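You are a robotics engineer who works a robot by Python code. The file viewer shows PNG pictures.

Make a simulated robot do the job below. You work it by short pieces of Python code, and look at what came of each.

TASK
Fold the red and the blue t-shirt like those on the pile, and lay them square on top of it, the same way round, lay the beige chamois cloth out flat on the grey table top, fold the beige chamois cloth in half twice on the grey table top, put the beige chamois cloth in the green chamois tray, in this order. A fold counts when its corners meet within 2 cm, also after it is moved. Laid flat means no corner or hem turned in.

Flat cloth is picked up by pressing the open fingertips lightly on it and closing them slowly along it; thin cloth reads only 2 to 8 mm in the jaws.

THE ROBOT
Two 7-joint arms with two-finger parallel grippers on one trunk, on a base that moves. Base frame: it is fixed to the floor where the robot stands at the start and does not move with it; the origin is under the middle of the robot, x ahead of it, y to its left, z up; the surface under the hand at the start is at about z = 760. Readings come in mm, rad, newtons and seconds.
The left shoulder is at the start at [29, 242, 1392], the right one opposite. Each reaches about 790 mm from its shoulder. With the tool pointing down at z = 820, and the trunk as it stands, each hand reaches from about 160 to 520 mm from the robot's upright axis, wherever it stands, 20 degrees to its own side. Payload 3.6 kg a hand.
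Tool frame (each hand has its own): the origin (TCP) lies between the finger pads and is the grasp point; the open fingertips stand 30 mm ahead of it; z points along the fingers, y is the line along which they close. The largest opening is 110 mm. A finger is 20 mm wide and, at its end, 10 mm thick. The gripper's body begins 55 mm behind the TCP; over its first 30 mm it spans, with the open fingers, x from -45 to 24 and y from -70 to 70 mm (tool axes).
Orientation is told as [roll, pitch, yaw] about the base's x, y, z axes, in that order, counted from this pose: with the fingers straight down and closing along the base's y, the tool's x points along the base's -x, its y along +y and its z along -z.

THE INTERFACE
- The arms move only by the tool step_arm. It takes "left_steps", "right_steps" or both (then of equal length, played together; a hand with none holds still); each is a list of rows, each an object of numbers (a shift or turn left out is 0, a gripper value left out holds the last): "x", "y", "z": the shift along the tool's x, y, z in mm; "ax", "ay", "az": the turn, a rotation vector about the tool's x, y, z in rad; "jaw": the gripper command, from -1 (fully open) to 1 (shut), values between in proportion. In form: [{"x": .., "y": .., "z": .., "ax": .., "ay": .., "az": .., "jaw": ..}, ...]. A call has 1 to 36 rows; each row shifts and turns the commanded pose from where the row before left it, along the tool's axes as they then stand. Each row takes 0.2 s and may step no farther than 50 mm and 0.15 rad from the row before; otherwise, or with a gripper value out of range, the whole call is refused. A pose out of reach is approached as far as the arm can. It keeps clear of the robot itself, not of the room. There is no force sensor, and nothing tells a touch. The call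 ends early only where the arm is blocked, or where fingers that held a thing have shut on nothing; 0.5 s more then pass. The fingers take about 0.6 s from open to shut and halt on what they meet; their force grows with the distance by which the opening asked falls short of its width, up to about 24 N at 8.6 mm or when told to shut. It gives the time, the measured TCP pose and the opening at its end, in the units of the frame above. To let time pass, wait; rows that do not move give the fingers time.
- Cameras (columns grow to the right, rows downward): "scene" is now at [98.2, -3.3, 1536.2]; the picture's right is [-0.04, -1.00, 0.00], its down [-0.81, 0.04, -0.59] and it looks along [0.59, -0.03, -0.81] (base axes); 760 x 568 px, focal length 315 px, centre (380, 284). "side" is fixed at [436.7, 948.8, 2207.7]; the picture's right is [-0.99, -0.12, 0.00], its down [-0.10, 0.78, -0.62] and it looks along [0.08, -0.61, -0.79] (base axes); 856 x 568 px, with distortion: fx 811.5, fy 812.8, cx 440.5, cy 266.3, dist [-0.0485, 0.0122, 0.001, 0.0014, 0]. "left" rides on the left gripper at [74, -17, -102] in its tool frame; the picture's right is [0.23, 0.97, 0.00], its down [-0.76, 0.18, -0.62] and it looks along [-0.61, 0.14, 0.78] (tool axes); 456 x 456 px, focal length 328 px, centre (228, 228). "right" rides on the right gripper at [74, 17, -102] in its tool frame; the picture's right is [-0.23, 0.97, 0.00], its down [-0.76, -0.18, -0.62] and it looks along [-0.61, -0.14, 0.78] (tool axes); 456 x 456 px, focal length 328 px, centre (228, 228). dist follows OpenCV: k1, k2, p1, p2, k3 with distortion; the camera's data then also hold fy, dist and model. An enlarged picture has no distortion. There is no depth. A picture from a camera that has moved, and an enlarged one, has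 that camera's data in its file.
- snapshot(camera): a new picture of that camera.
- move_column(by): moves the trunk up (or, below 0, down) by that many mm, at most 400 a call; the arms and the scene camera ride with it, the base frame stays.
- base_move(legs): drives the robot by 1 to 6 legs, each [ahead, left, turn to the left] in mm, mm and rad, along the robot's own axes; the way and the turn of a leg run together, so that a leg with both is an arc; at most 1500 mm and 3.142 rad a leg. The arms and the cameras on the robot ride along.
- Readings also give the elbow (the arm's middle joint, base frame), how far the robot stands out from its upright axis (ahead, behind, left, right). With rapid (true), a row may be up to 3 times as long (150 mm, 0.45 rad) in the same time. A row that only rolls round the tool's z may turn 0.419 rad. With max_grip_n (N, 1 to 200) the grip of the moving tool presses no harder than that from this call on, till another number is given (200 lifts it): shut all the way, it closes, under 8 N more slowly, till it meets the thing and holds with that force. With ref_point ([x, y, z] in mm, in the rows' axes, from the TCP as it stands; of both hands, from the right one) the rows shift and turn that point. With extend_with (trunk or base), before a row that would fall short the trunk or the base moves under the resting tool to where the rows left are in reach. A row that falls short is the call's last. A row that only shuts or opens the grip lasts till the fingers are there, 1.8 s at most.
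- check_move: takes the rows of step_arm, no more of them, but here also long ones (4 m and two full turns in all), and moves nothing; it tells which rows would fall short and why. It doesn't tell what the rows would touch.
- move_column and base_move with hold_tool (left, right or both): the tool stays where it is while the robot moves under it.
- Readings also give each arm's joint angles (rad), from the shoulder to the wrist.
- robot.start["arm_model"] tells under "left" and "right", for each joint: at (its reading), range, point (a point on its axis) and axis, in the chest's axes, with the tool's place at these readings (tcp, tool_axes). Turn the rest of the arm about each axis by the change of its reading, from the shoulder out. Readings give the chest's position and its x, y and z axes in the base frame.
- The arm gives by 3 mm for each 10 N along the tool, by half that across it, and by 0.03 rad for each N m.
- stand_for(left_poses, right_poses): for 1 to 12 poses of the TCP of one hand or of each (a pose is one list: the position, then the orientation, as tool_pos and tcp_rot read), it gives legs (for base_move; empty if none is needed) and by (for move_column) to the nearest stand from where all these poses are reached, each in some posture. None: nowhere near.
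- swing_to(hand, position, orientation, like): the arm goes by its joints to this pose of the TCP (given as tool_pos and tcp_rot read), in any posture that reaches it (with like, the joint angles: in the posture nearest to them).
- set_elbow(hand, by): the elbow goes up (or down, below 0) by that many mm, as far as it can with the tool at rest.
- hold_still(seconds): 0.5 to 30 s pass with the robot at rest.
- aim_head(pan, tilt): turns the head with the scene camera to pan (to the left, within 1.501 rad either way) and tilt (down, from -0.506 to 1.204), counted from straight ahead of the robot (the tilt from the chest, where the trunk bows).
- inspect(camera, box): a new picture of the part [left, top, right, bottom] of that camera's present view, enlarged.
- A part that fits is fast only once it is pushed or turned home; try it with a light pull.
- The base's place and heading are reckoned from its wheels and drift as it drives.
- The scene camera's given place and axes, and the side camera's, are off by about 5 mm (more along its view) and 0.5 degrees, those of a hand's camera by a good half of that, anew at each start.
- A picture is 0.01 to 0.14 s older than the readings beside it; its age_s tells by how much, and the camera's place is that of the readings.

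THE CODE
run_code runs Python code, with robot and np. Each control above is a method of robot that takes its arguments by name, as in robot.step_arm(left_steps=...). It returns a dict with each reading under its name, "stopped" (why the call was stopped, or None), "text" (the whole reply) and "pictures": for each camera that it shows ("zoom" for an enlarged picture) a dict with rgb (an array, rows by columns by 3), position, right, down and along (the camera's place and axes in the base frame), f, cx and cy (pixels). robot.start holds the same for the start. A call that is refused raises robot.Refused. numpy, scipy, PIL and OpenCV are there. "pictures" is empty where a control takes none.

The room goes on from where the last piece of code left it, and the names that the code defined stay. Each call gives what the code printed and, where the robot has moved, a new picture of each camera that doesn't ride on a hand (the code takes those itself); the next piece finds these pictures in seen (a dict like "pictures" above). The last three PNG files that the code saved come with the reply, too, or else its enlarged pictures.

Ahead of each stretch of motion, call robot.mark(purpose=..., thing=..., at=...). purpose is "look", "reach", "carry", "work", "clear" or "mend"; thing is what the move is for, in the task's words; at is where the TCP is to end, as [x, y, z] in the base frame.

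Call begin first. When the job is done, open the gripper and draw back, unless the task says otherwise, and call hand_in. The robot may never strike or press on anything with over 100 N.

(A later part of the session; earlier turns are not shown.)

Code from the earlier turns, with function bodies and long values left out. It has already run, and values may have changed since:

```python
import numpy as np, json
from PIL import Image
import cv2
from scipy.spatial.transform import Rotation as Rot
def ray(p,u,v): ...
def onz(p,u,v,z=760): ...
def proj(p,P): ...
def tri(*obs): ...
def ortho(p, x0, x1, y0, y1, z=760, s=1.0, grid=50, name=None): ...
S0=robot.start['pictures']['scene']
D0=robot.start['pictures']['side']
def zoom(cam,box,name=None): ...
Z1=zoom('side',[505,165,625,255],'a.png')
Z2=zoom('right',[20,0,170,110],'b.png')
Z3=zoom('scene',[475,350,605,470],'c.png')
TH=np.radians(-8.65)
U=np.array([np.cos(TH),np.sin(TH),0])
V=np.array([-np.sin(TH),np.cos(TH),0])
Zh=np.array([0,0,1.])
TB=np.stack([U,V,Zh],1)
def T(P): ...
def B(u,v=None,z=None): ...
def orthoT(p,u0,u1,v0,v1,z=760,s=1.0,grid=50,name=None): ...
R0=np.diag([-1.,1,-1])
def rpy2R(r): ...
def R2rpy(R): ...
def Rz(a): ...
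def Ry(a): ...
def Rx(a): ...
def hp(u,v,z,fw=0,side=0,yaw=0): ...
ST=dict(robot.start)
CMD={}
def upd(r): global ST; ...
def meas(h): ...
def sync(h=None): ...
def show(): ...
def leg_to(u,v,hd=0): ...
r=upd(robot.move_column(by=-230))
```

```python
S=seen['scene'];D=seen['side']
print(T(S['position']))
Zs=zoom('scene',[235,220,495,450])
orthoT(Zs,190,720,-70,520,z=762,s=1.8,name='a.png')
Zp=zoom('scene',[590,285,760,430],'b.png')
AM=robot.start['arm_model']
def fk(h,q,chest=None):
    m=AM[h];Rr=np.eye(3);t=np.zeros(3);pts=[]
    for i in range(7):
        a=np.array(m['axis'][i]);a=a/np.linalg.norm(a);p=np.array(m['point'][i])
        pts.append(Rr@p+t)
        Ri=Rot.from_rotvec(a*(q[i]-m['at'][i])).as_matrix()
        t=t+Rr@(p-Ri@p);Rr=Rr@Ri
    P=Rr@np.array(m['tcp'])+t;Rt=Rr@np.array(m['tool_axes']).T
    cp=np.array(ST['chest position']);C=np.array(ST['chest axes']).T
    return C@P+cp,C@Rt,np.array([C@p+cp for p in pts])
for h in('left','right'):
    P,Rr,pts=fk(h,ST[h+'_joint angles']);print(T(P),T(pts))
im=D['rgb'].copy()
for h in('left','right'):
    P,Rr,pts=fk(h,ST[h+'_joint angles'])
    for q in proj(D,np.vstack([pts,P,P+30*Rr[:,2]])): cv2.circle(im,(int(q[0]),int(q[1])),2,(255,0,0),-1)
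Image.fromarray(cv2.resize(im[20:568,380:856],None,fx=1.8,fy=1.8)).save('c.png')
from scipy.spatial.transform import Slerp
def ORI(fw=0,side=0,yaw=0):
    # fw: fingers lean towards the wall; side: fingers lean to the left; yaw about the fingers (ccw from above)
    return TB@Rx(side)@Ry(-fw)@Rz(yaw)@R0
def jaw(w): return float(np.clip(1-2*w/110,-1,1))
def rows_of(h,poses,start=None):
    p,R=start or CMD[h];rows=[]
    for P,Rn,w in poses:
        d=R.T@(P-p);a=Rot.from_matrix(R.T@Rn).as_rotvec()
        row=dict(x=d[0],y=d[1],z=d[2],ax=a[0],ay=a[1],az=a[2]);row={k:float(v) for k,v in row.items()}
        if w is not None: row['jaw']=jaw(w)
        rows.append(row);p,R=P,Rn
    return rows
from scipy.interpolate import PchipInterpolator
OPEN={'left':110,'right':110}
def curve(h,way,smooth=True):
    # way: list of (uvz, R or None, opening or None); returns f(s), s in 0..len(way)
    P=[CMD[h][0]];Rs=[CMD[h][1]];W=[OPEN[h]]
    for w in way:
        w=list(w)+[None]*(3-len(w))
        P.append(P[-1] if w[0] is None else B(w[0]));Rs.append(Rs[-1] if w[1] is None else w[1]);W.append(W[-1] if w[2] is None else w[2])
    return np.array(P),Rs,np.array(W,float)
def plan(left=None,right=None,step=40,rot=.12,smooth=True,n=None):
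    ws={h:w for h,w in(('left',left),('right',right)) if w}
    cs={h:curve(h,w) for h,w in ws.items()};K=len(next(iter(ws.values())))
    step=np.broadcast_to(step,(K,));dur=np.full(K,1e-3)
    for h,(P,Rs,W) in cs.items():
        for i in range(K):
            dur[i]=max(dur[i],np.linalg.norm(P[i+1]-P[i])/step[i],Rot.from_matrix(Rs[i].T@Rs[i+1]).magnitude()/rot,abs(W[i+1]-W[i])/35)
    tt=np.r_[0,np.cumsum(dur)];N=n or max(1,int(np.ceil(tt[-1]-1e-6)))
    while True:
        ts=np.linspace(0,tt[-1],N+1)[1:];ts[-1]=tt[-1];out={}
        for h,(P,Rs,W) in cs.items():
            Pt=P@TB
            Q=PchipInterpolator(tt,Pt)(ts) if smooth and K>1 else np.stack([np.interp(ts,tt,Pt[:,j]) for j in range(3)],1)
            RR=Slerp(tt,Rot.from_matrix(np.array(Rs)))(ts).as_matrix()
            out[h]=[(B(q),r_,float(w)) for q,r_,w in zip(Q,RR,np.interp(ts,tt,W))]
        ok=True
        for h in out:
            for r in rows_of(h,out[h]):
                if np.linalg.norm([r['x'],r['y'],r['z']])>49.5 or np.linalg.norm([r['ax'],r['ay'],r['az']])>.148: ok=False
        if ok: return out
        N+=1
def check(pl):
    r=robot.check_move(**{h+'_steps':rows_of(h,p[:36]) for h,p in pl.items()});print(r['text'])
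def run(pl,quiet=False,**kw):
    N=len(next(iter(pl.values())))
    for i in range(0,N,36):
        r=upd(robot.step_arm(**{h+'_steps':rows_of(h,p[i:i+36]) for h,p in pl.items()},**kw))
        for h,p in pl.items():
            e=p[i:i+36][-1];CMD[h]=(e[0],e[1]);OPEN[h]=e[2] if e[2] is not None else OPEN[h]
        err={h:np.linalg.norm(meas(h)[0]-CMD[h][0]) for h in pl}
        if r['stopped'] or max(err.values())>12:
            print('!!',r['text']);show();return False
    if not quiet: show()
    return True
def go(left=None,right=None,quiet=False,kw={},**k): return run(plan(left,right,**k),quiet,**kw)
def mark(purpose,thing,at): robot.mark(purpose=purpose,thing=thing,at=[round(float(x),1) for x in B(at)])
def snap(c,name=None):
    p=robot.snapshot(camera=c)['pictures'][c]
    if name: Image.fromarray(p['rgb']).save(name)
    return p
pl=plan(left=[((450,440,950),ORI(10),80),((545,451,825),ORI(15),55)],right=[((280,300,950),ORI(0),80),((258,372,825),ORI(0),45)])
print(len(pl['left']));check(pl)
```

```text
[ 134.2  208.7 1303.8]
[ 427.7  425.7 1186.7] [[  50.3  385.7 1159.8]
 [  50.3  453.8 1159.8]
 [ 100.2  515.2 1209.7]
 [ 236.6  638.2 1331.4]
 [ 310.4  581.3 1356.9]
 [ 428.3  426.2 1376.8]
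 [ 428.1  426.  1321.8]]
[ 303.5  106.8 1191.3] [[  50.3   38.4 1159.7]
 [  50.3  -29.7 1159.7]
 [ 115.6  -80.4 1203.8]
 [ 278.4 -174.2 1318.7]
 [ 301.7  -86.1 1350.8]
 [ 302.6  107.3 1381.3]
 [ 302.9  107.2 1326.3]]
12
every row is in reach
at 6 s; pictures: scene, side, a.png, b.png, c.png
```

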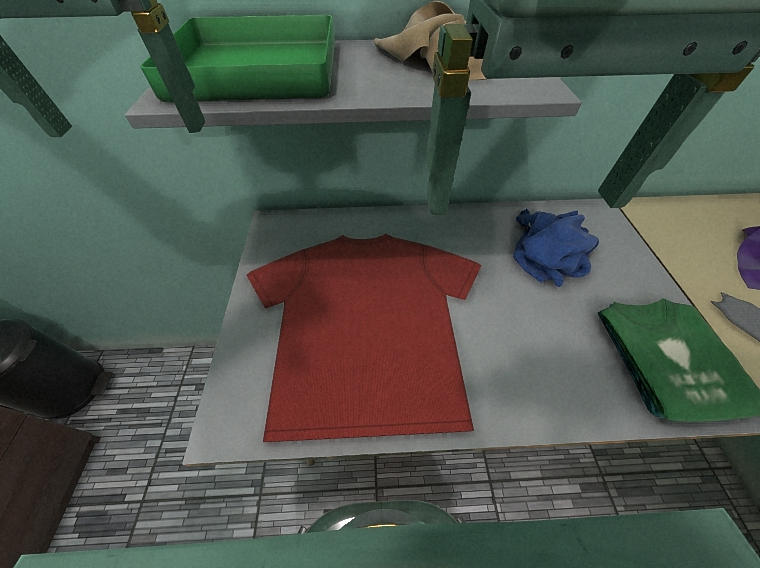

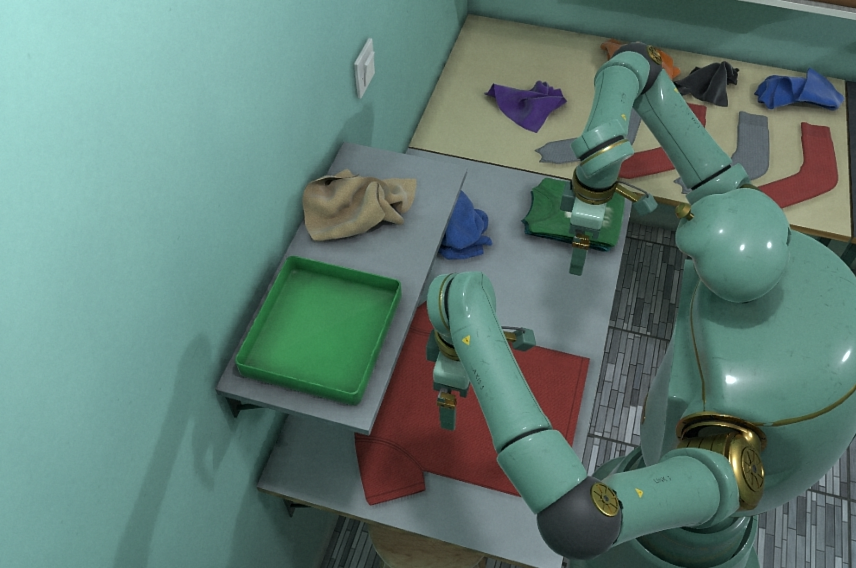

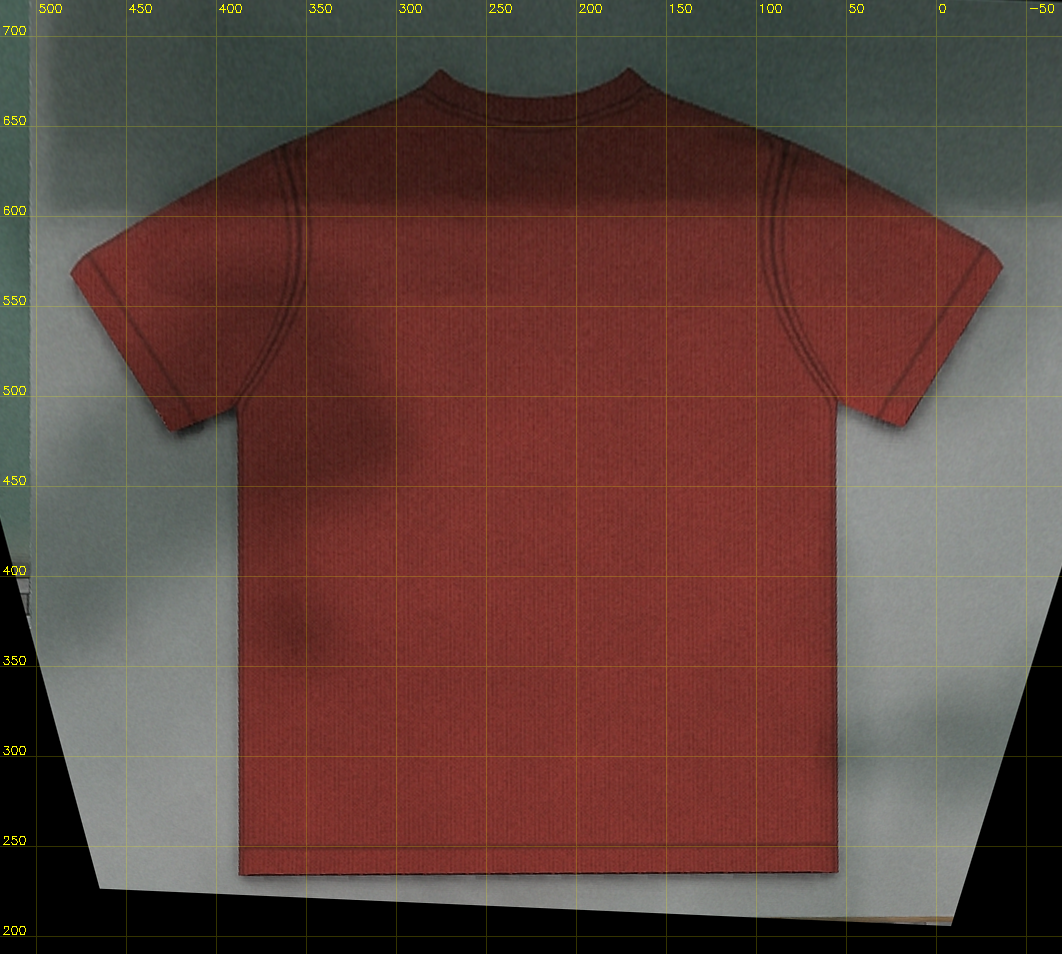

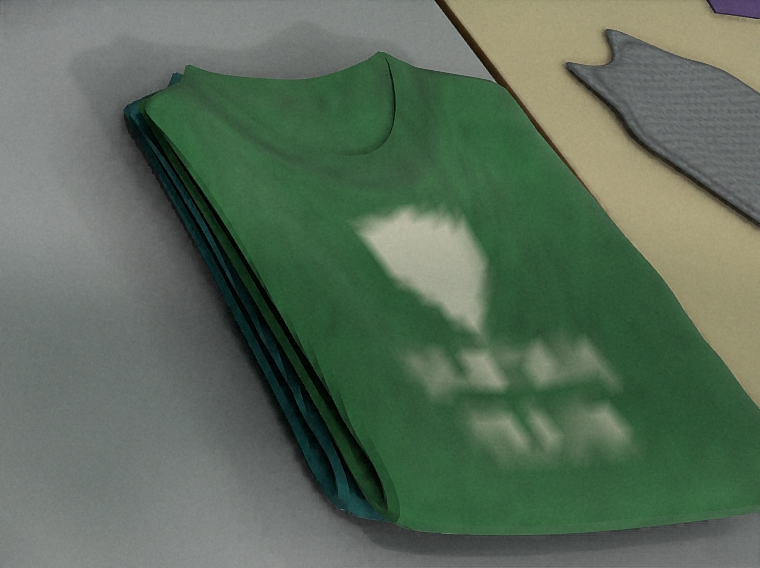

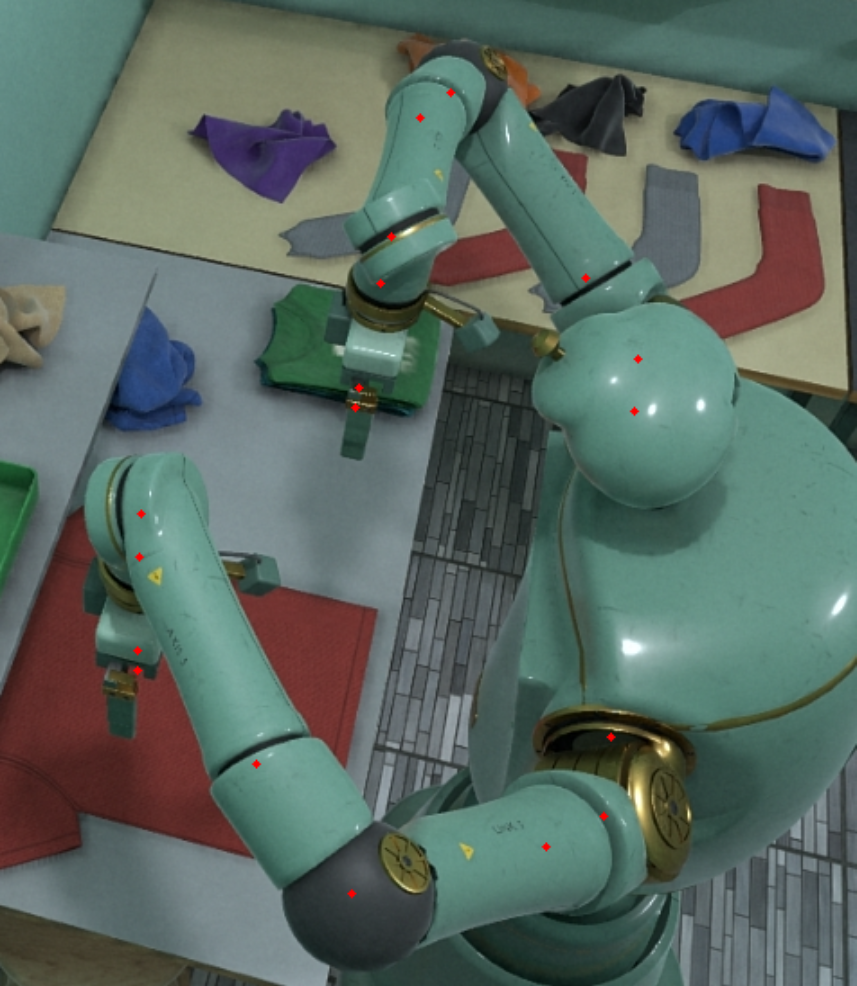

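```python
mark('reach','red t-shirt',(542,448,792))
go(left=[((450,440,950),ORI(10),70),((538,448,812),ORI(15),48)],right=[((280,300,950),ORI(0),70),((256,372,812),ORI(0),42)],step=[45,35])
def both(name='a.png',s=1.6):
    L=snap('left');Rr=snap('right')
    Image.fromarray(cv2.resize(np.hstack([L['rgb'],Rr['rgb']]),None,fx=s,fy=s,interpolation=cv2.INTER_CUBIC)).save(name);return L,Rr
L,Rr=both()
a=orthoT(L,460,640,350,530,z=762,s=4,grid=20);b=orthoT(Rr,180,360,280,460,z=762,s=4,grid=20)
Image.fromarray(np.hstack([a,b])).save('b.png')
```

```text
left tcp [537.1 448.2 811.4] cmd [538. 448. 812.] open 47.9 elbow [ 304.   633.9 1118.9] q [1.627, 0.702, -1.93, 1.569, 1.548, -1.164, 1.34]
right tcp [255.4 371.  810.8] cmd [256. 372. 812.] open 42.0 elbow [ 326.   105.2 1091. ] q [1.539, -0.358, -1.937, 1.511, -2.189, 1.513, -1.651]
t 9.6 stopped None base [-32.6 215.4] -0.12 chest [  31.8  212.3 1161.9]
at 10 s; pictures: scene, side, a.png, b.png
```

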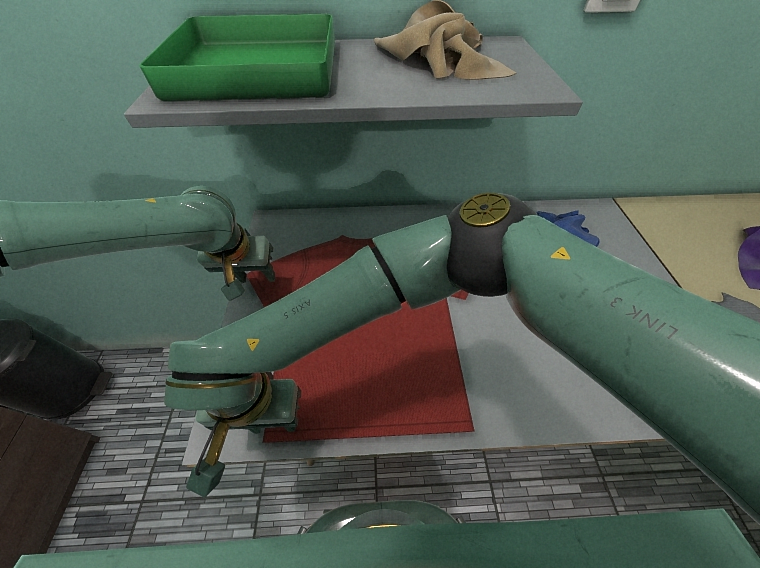

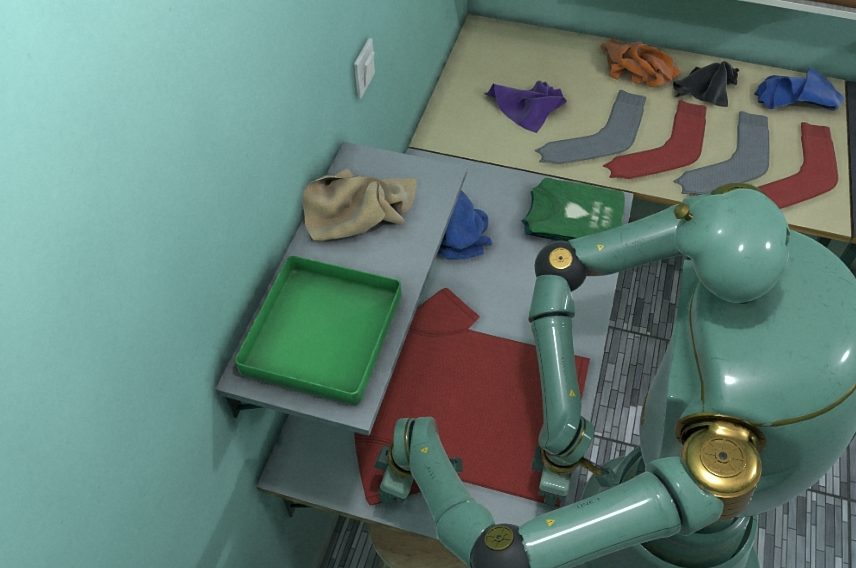

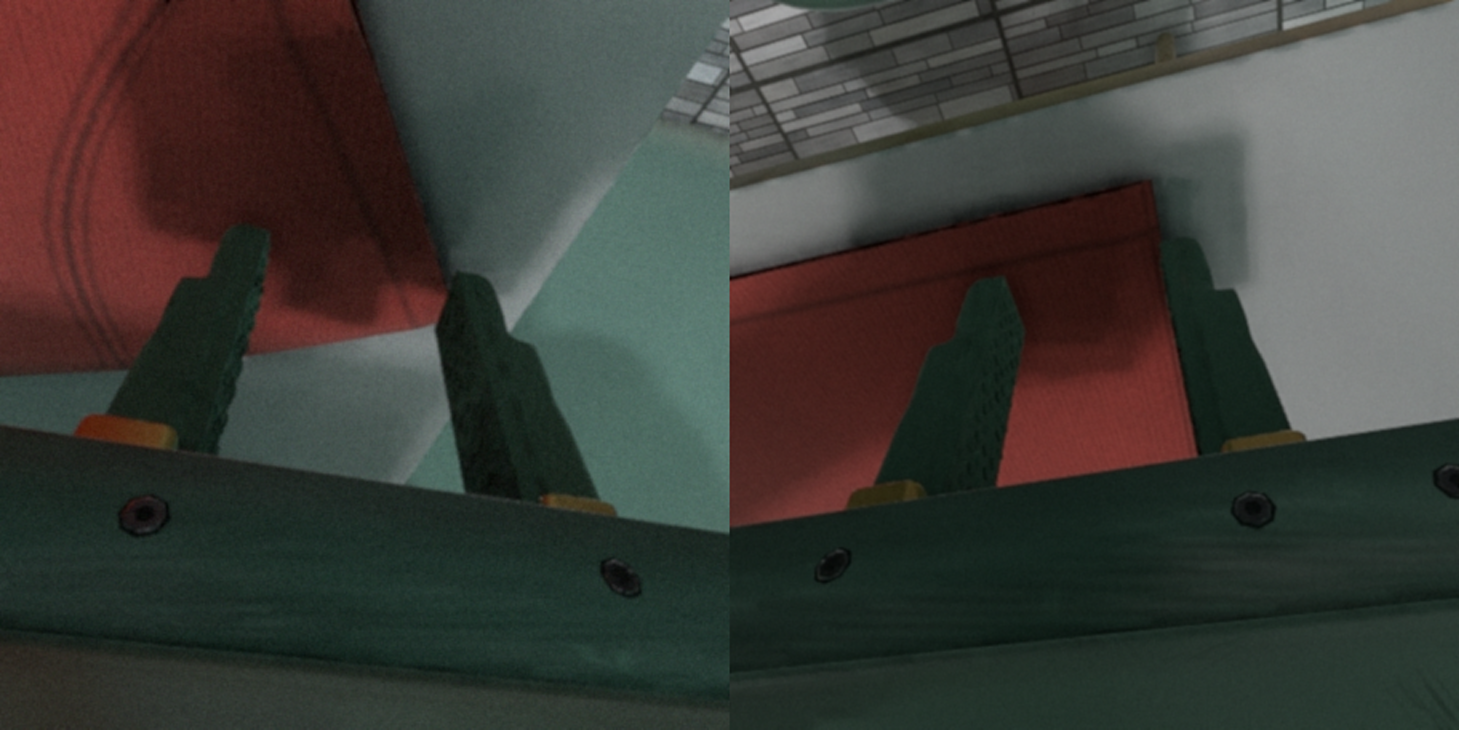

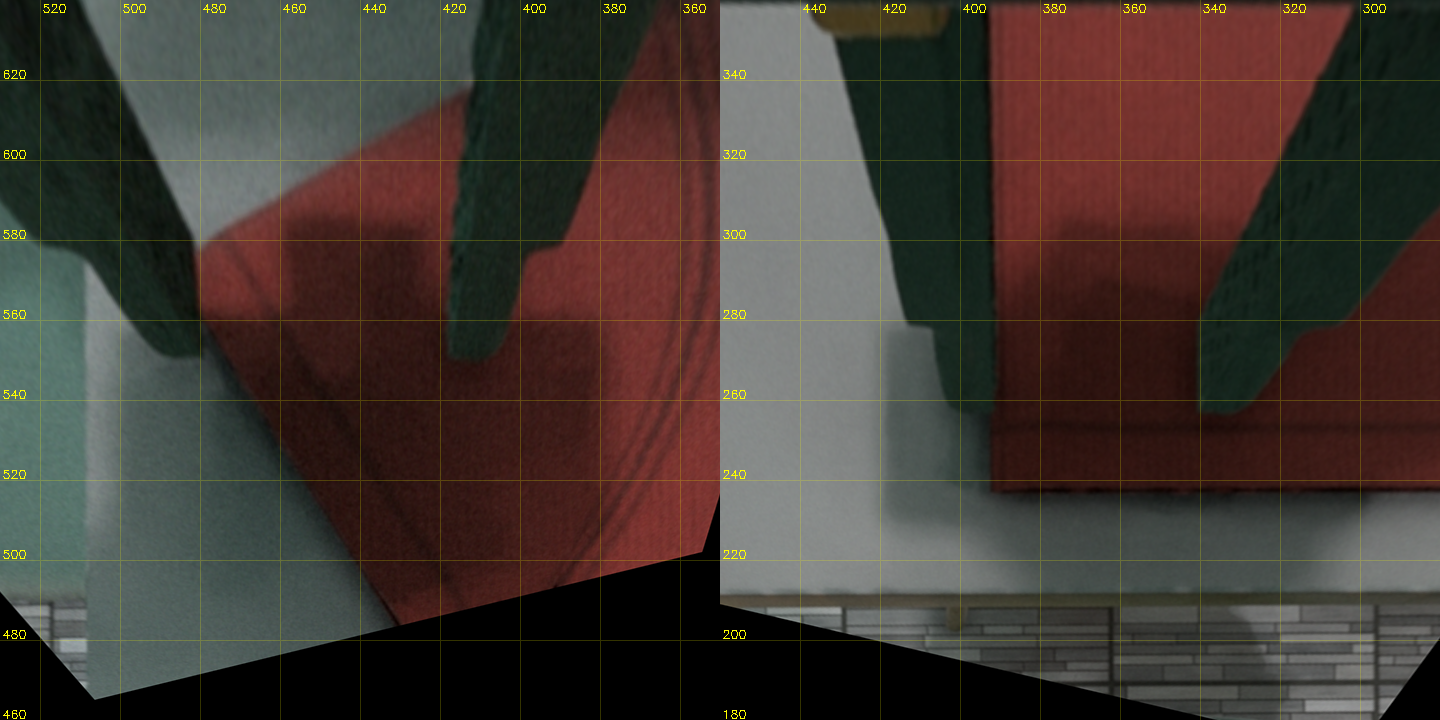

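```python
go(left=[((538,451,794),)],right=[((256,376,793),)],step=10)
go(left=[((538,451,791),)],right=[((256,376,790),)],step=3)
L,Rr=both()
```

```text
left tcp [536.7 450.7 793.6] cmd [538. 451. 794.] open 47.9 elbow [ 303.3  631.7 1109. ] q [1.588, 0.693, -1.93, 1.536, 1.515, -1.129, 1.325]
right tcp [254.7 375.  792.3] cmd [256. 376. 793.] open 42.0 elbow [ 320.   110.4 1080. ] q [1.497, -0.379, -1.97, 1.459, -2.197, 1.482, -1.658]
t 10.5 stopped None base [-32.6 215.4] -0.12 chest [  31.7  212.3 1161.9]
left tcp [536.5 450.2 790.7] cmd [538. 451. 791.] open 47.9 elbow [ 304.9  630.9 1106.8] q [1.58, 0.688, -1.93, 1.529, 1.506, -1.122, 1.325]
right tcp [255.4 375.2 790.1] cmd [256. 376. 790.] open 42.0 elbow [ 318.9  111.3 1079. ] q [1.492, -0.379, -1.974, 1.45, -2.197, 1.478, -1.662]
t 11.1 stopped None base [-32.6 215.4] -0.12 chest [  31.5  212.1 1162. ]
at 11 s; pictures: scene, side, a.png
```

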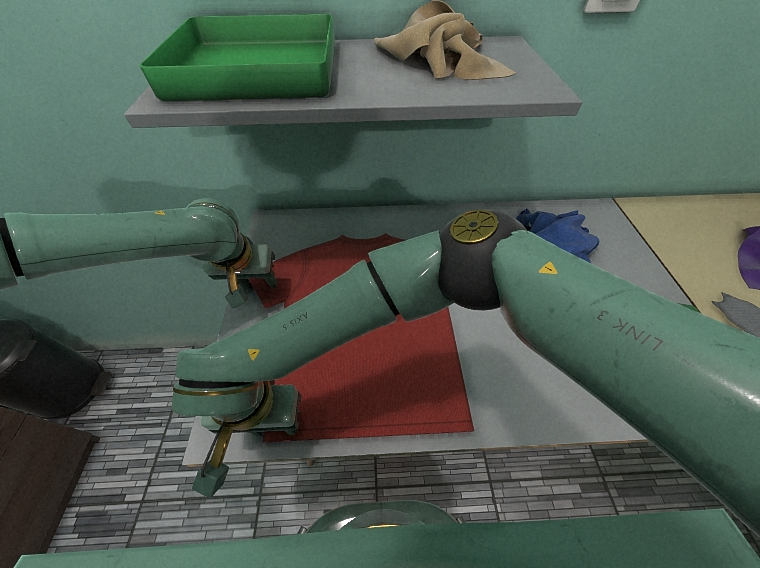

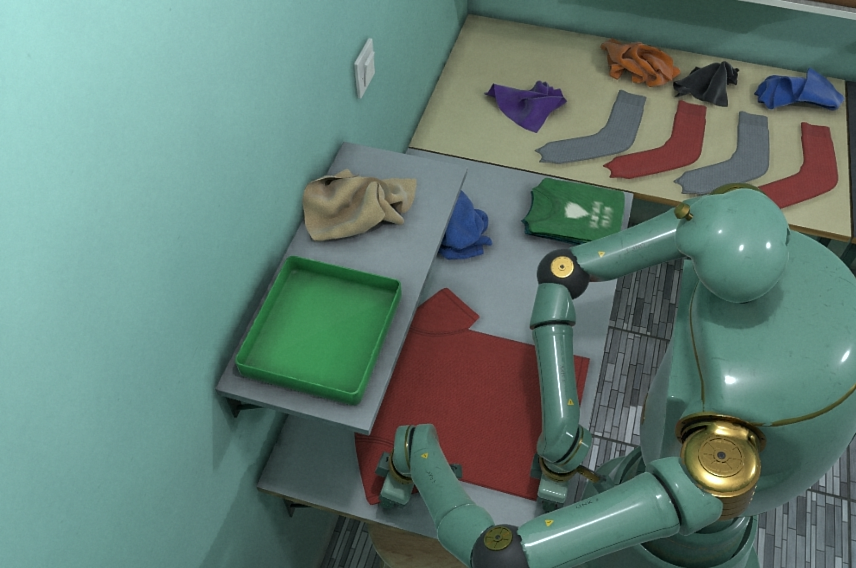

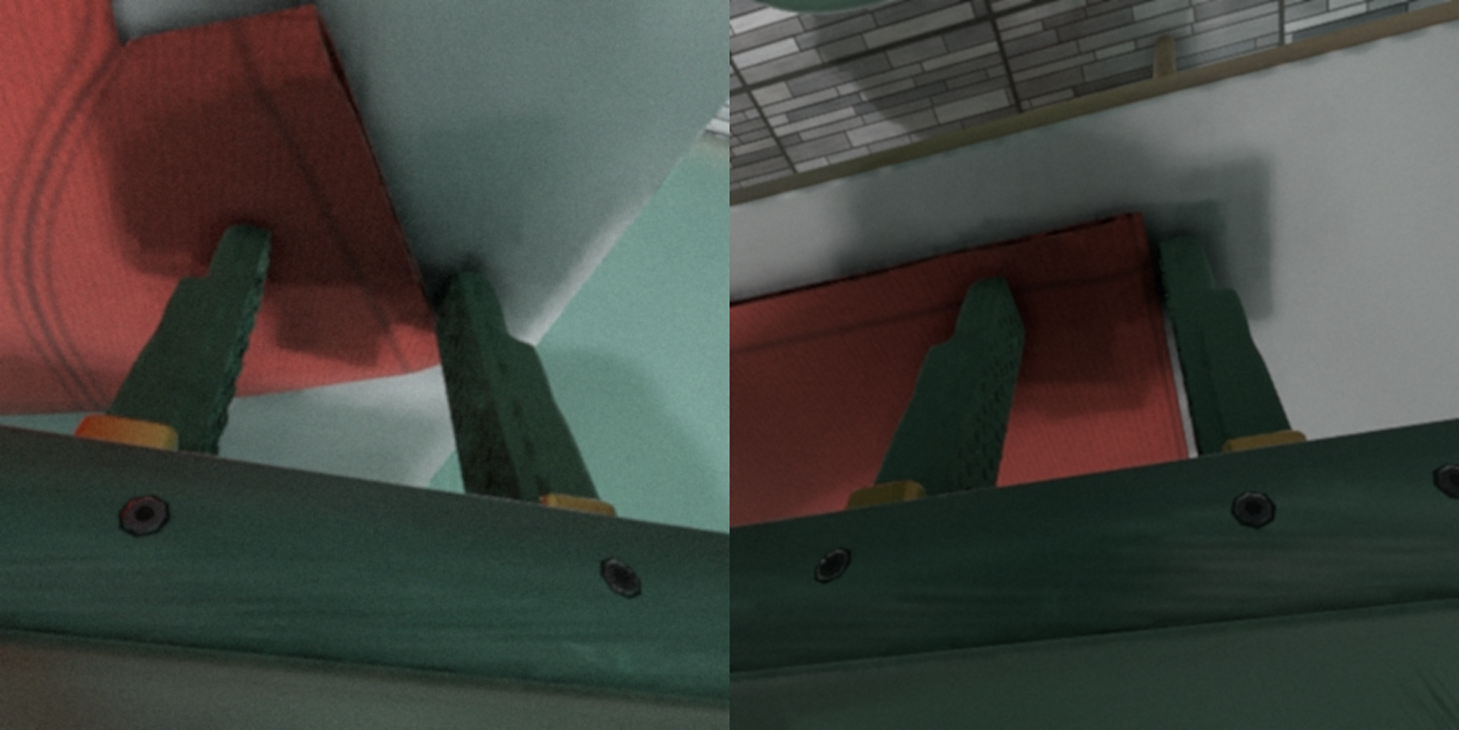

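```python
go(left=[((538,451,788.5),)],right=[((256,376,788),)],step=3)
def pinch(left=None,right=None,n=6,end=0,quiet=False):
    # close slowly; the TCP may slide to the given place meanwhile
    pl={}
    for h,tgt in(('left',left),('right',right)):
        if tgt is None: continue
        p0,R=CMD[h];p1=p0 if tgt is True else B(tgt);w0=OPEN[h]
        pl[h]=[(p0+(p1-p0)*(i+1)/n,R,w0+(end-w0)*(i+1)/n) for i in range(n)]+[(p1,R,end)]*2
    return run(pl,quiet)
pinch(left=(538,441,788.5),right=(256,366,788))
L,Rr=both()
```

```text
left tcp [536.7 450.1 790.3] cmd [538.  451.  788.5] open 47.9 elbow [ 304.7  631.  1105.9] q [1.578, 0.688, -1.929, 1.525, 1.506, -1.119, 1.321]
right tcp [255.3 375.4 789.7] cmd [256. 376. 788.] open 42.0 elbow [ 318.9  111.1 1078. ] q [1.492, -0.382, -1.976, 1.445, -2.196, 1.478, -1.663]
t 11.5 stopped None base [-32.6 215.4] -0.12 chest [  31.   212.  1161.8]
left tcp [536.9 440.8 790.2] cmd [538.  441.  788.5] open 3.1 elbow [ 308.7  624.7 1108.9] q [1.585, 0.661, -1.948, 1.518, 1.508, -1.107, 1.34]
right tcp [254.5 367.  789.9] cmd [256. 366. 788.] open 3.8 elbow [ 321.9  103.8 1080. ] q [1.496, -0.354, -1.979, 1.491, -2.211, 1.47, -1.635]
t 13.3 stopped None base [-32.6 215.4] -0.12 chest [  30.6  212.3 1163.1]
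at 13 s; pictures: scene, side, a.png
```

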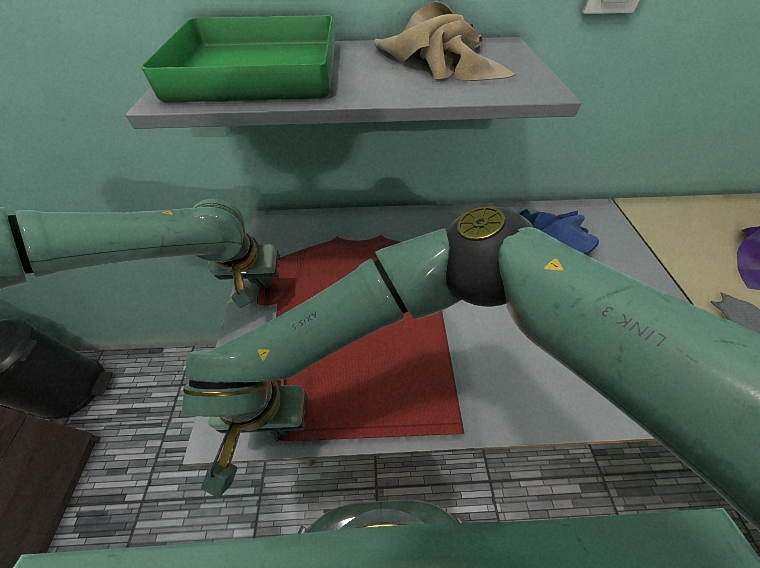

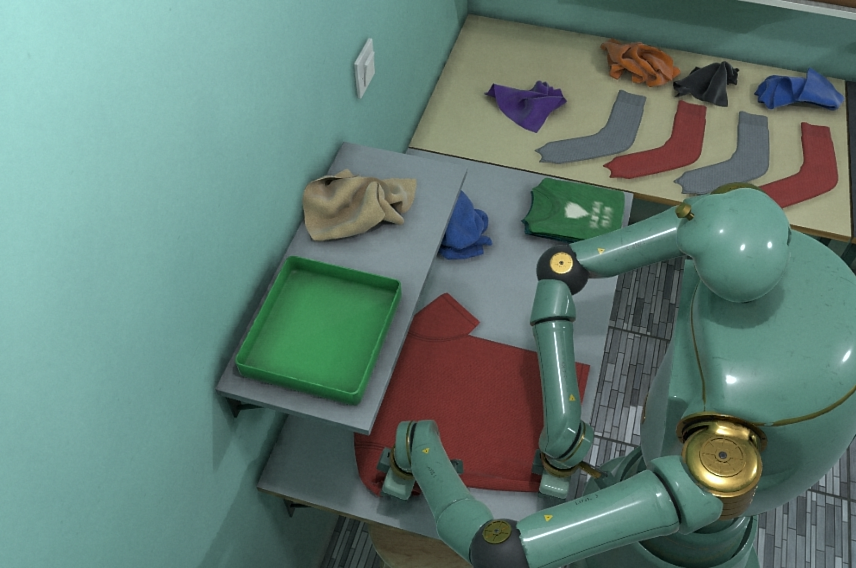

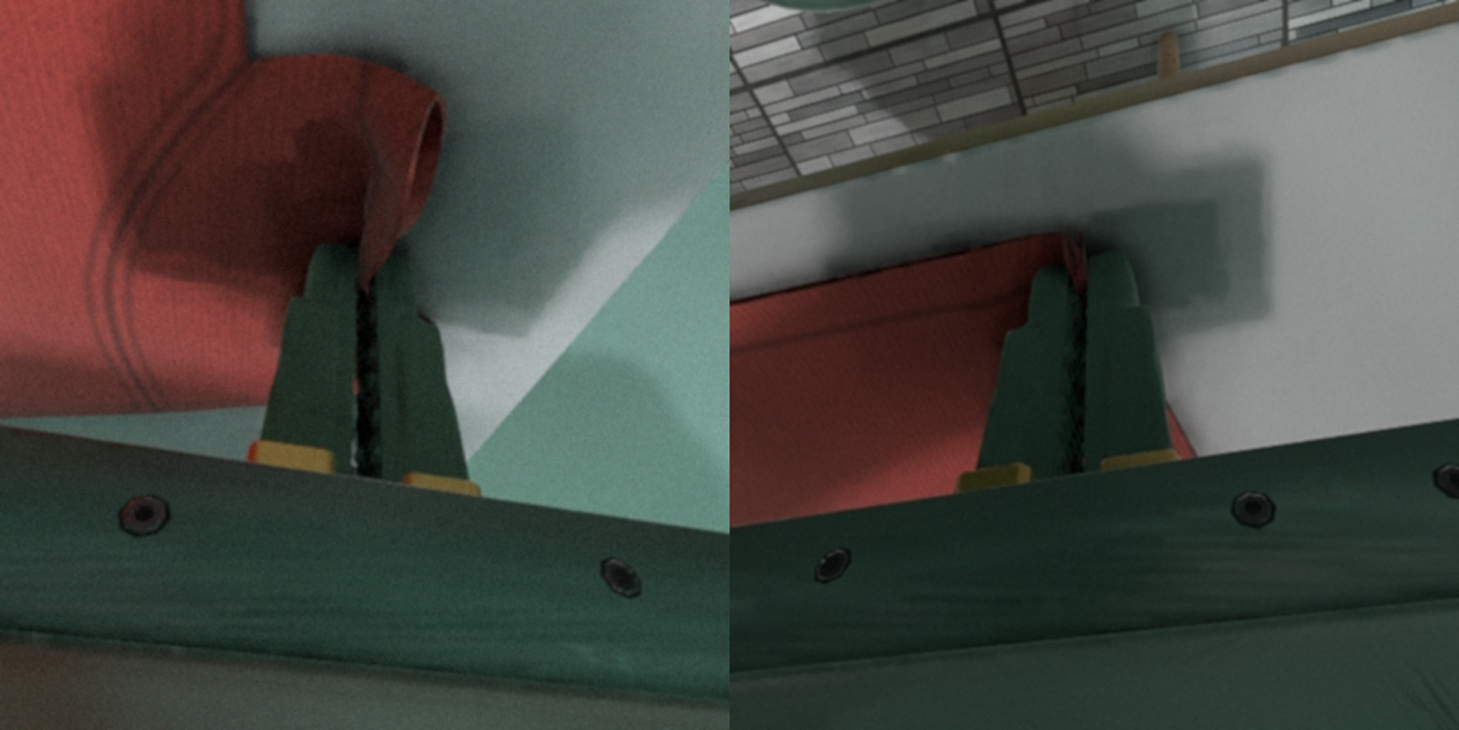

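```python
S=seen['scene'];D=seen['side']
Zs=zoom('scene',[235,220,495,450])
Zd=zoom('side',[340,280,610,520])
a=orthoT(Zs,190,720,-70,520,z=762,s=1.3);b=orthoT(Zd,190,720,-70,520,z=762,s=1.3)
Image.fromarray(np.hstack([a,b])).save('a.png')
zoom('side',[345,430,465,520],'b.png');zoom('side',[490,450,590,520],'c.png');
```

```text
at 13 s; pictures: a.png, b.png, c.png
```

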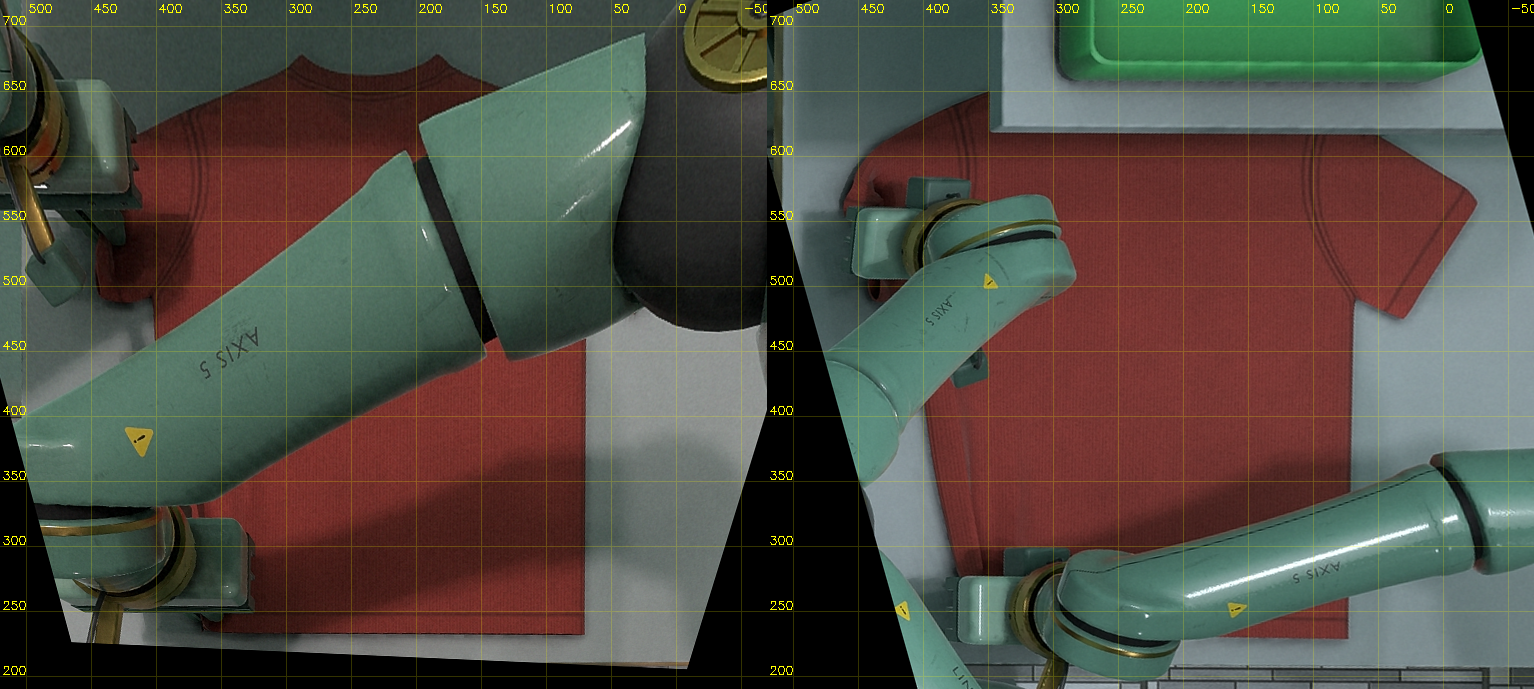

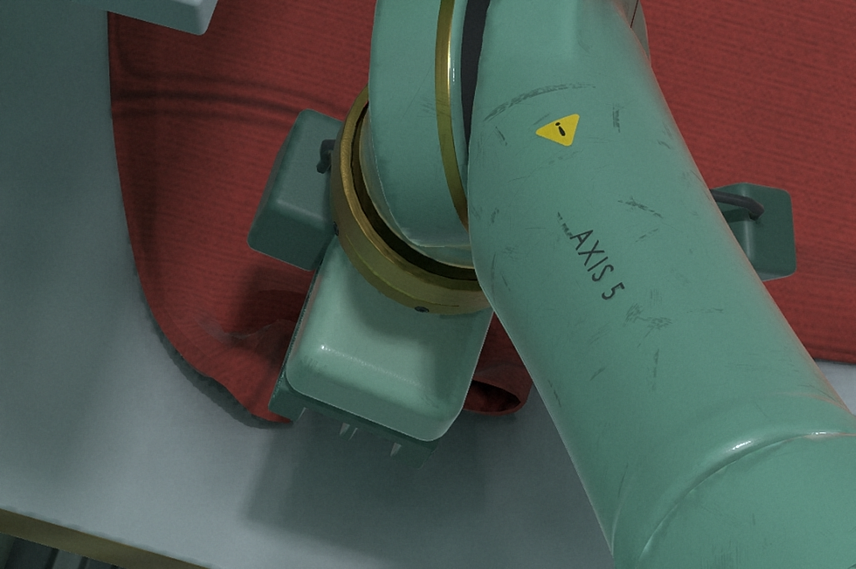

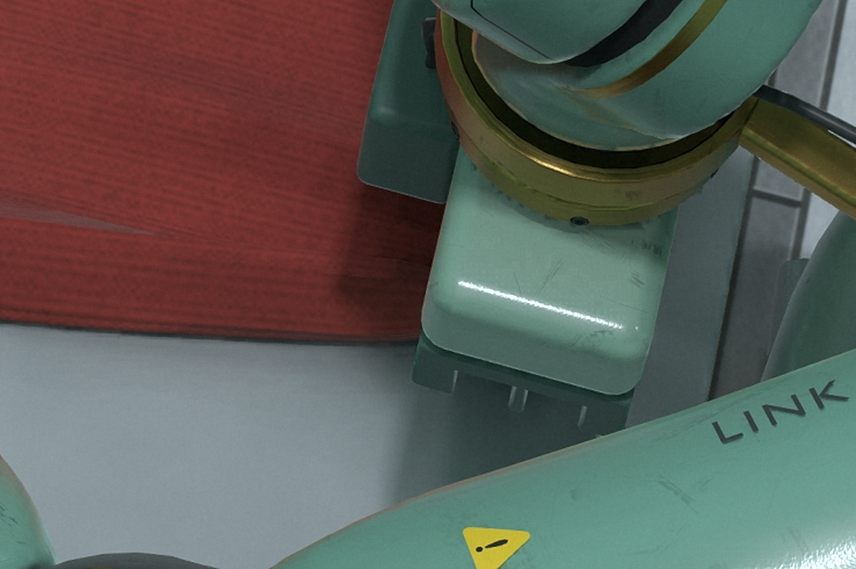

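```python
def tip(p,R,w=None): return (tuple(np.array(p,float)-30*(R[:,2]@TB)),R,w)
def tipnow(h):
    p,R=CMD[h];return T(p+30*R[:,2])
ths=np.linspace(0,np.pi,9)[1:]
Lw=[tip((546,333+108*np.cos(t),761+80*np.sin(t)+8*t/np.pi),ORI(15+9*np.sin(t))) for t in ths]
Rw=[tip((256,333+33*np.cos(t),760+28*np.sin(t)+9*t/np.pi),ORI(0,20*t/np.pi)) for t in ths]
pl=plan(Lw,Rw,step=24);check(pl)
mark('work','red t-shirt',Lw[-1][0])
run(pl)
L,Rr=both()
```

```text
every row is in reach
left tcp [536.4 223.7 797.2] cmd [538.2 225.  798. ] open 3.1 elbow [ 354.8  459.6 1087.8] q [1.538, 0.106, -1.873, 1.227, 1.58, -1.304, 1.642]
right tcp [254.7 289.1 797.1] cmd [256.  289.7 797.2] open 3.5 elbow [ 345.7  -38.4 1056.2] q [1.436, 0.115, -1.957, 1.998, -2.527, 1.201, -1.408]
t 16.4 stopped None base [-32.6 215.4] -0.12 chest [  31.3  212.  1163.3]
at 16 s; pictures: scene, side, a.png
```

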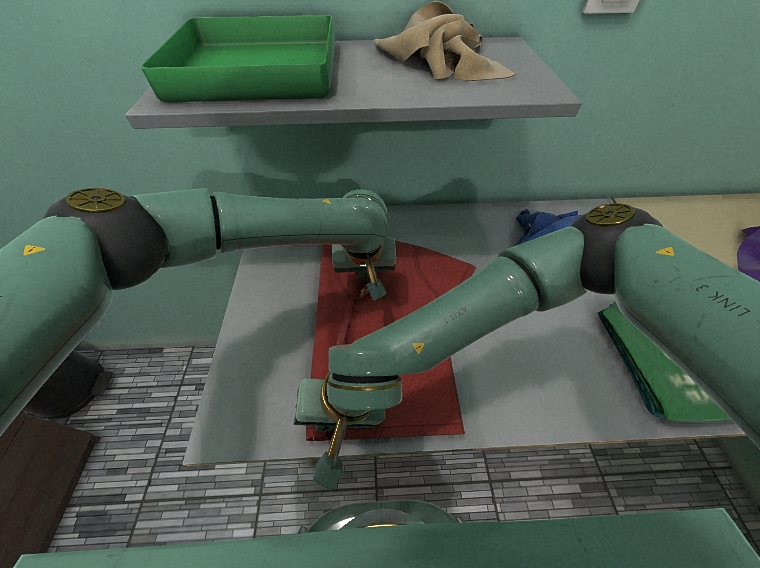

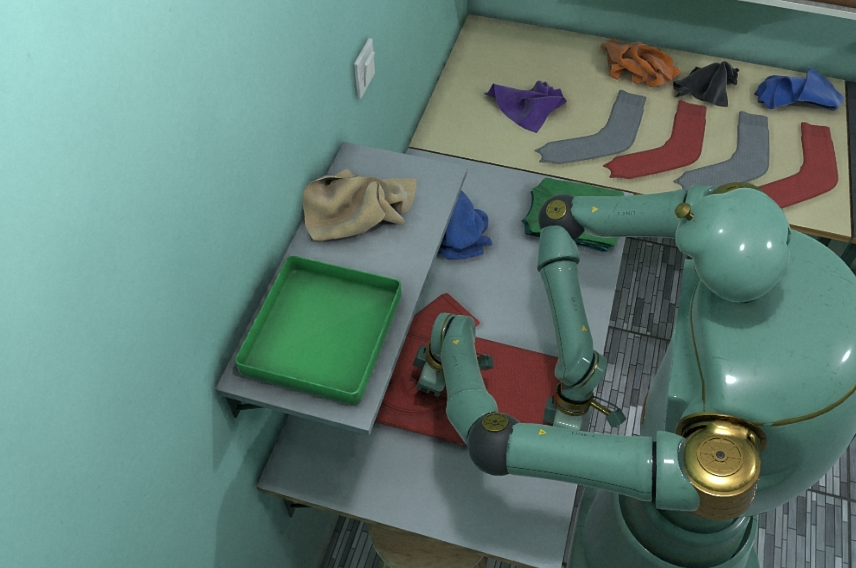

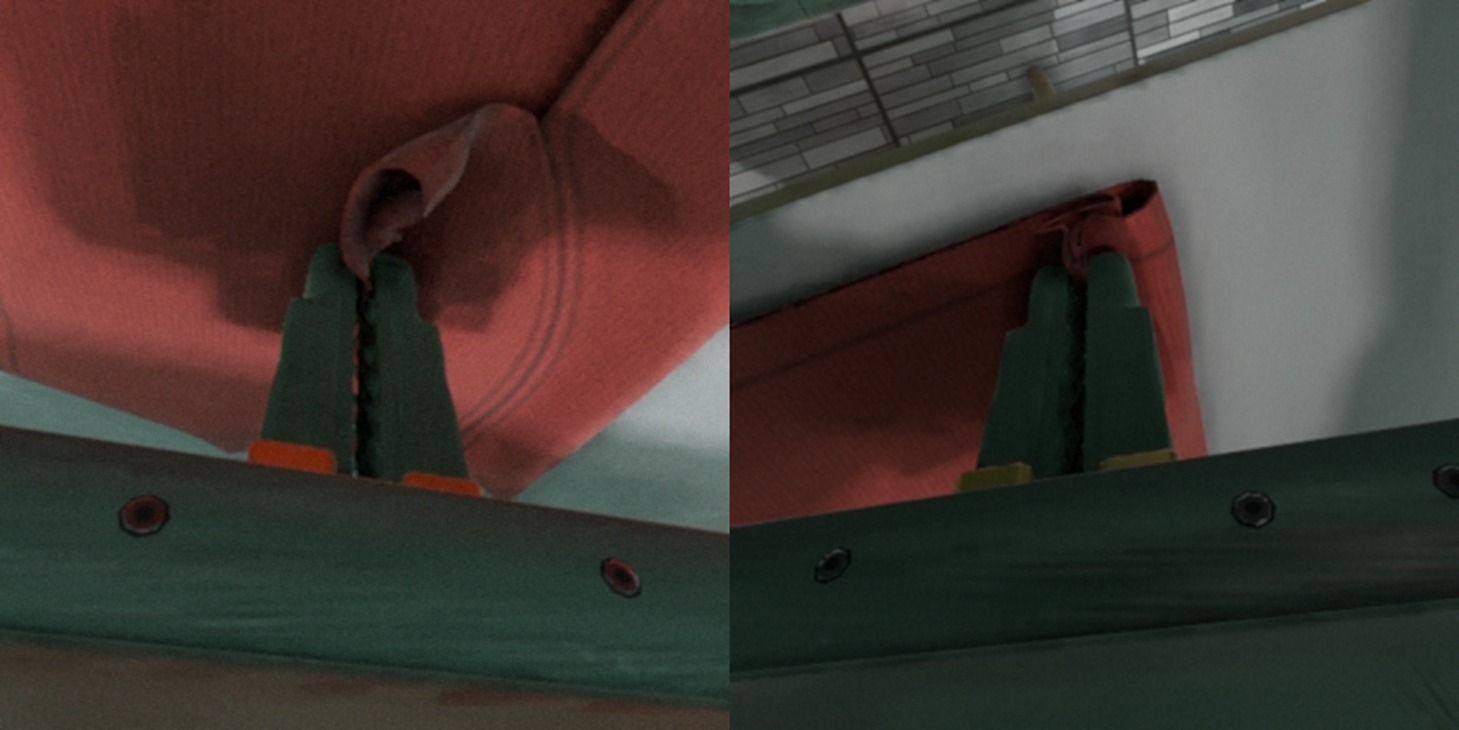

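```python
Zs=zoom('scene',[235,220,495,450])
Zd=zoom('side',[340,280,610,520])
a=orthoT(Zs,190,720,0,400,z=764,s=1.6,grid=20);b=orthoT(Zd,190,720,0,400,z=764,s=1.6,grid=20)
Image.fromarray(np.hstack([a,b])).save('a.png')
zoom('right',[170,90,300,220],'b.png');zoom('left',[190,50,360,220],'c.png');
```

```text
at 16 s; pictures: a.png, b.png, c.png
```

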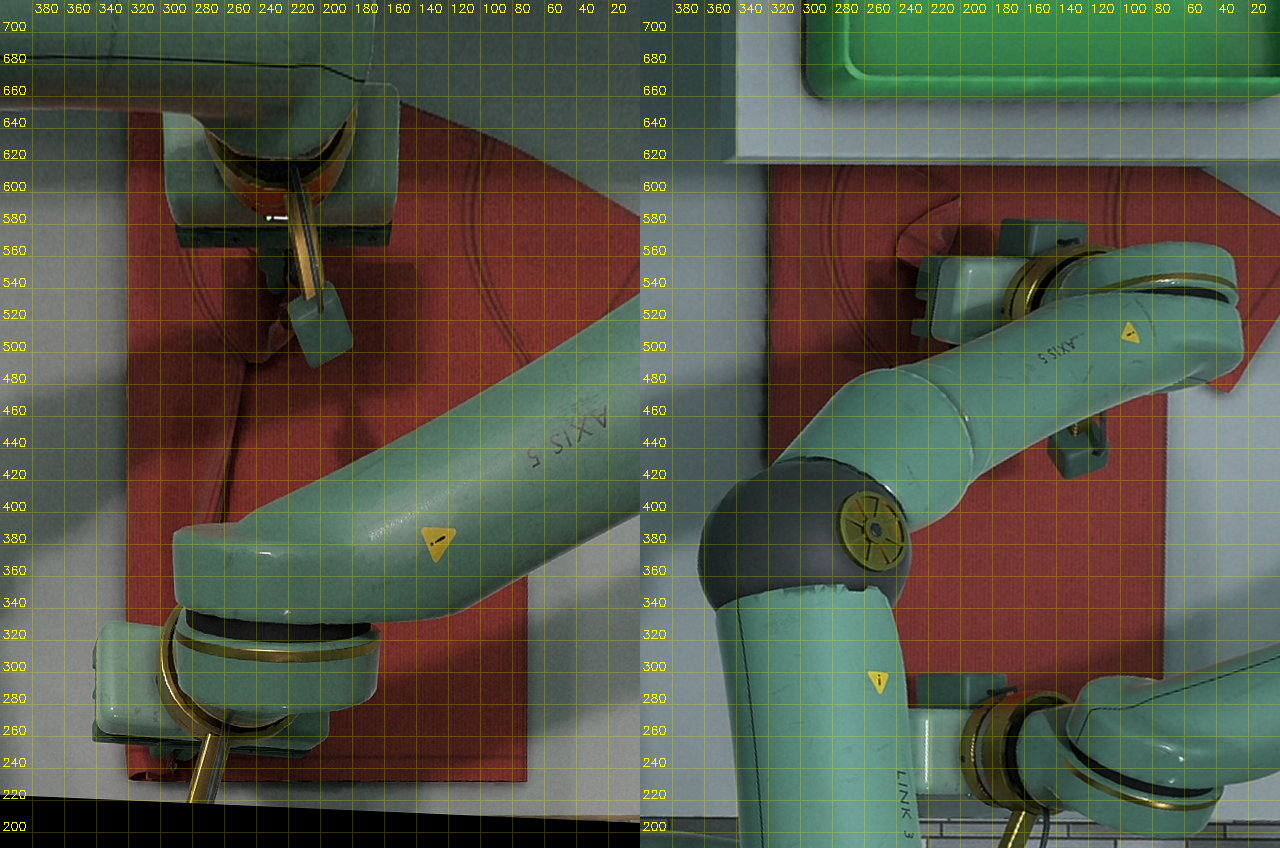

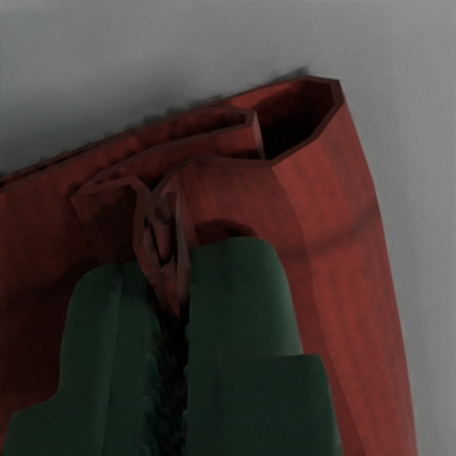

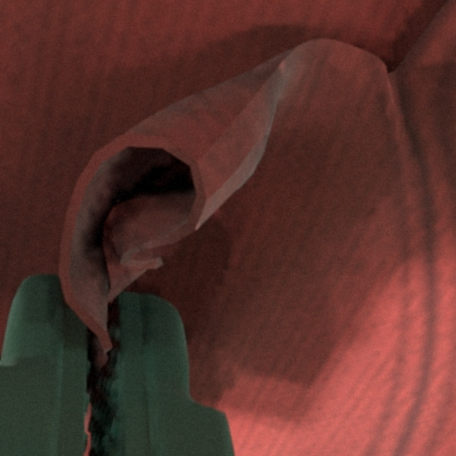

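```python
mark('clear','red t-shirt',(500,170,870))
go(left=[tip((546,205,770),ORI(15),44)],right=[tip((256,282,771),ORI(0,5),42)],n=4)
L,Rr=both()
```

```text
left tcp [537.3 204.2 798. ] cmd [538.2 205.  799. ] open 43.4 elbow [ 355.   439.5 1086. ] q [1.529, 0.042, -1.862, 1.157, 1.599, -1.325, 1.637]
right tcp [255.4 278.  800.1] cmd [256.  279.4 800.9] open 42.0 elbow [ 353.1    6.3 1086. ] q [1.541, -0.028, -1.99, 1.911, -2.347, 1.395, -1.487]
t 17.8 stopped None base [-32.6 215.4] -0.12 chest [  31.6  212.2 1163.2]
at 18 s; pictures: scene, side, a.png
```

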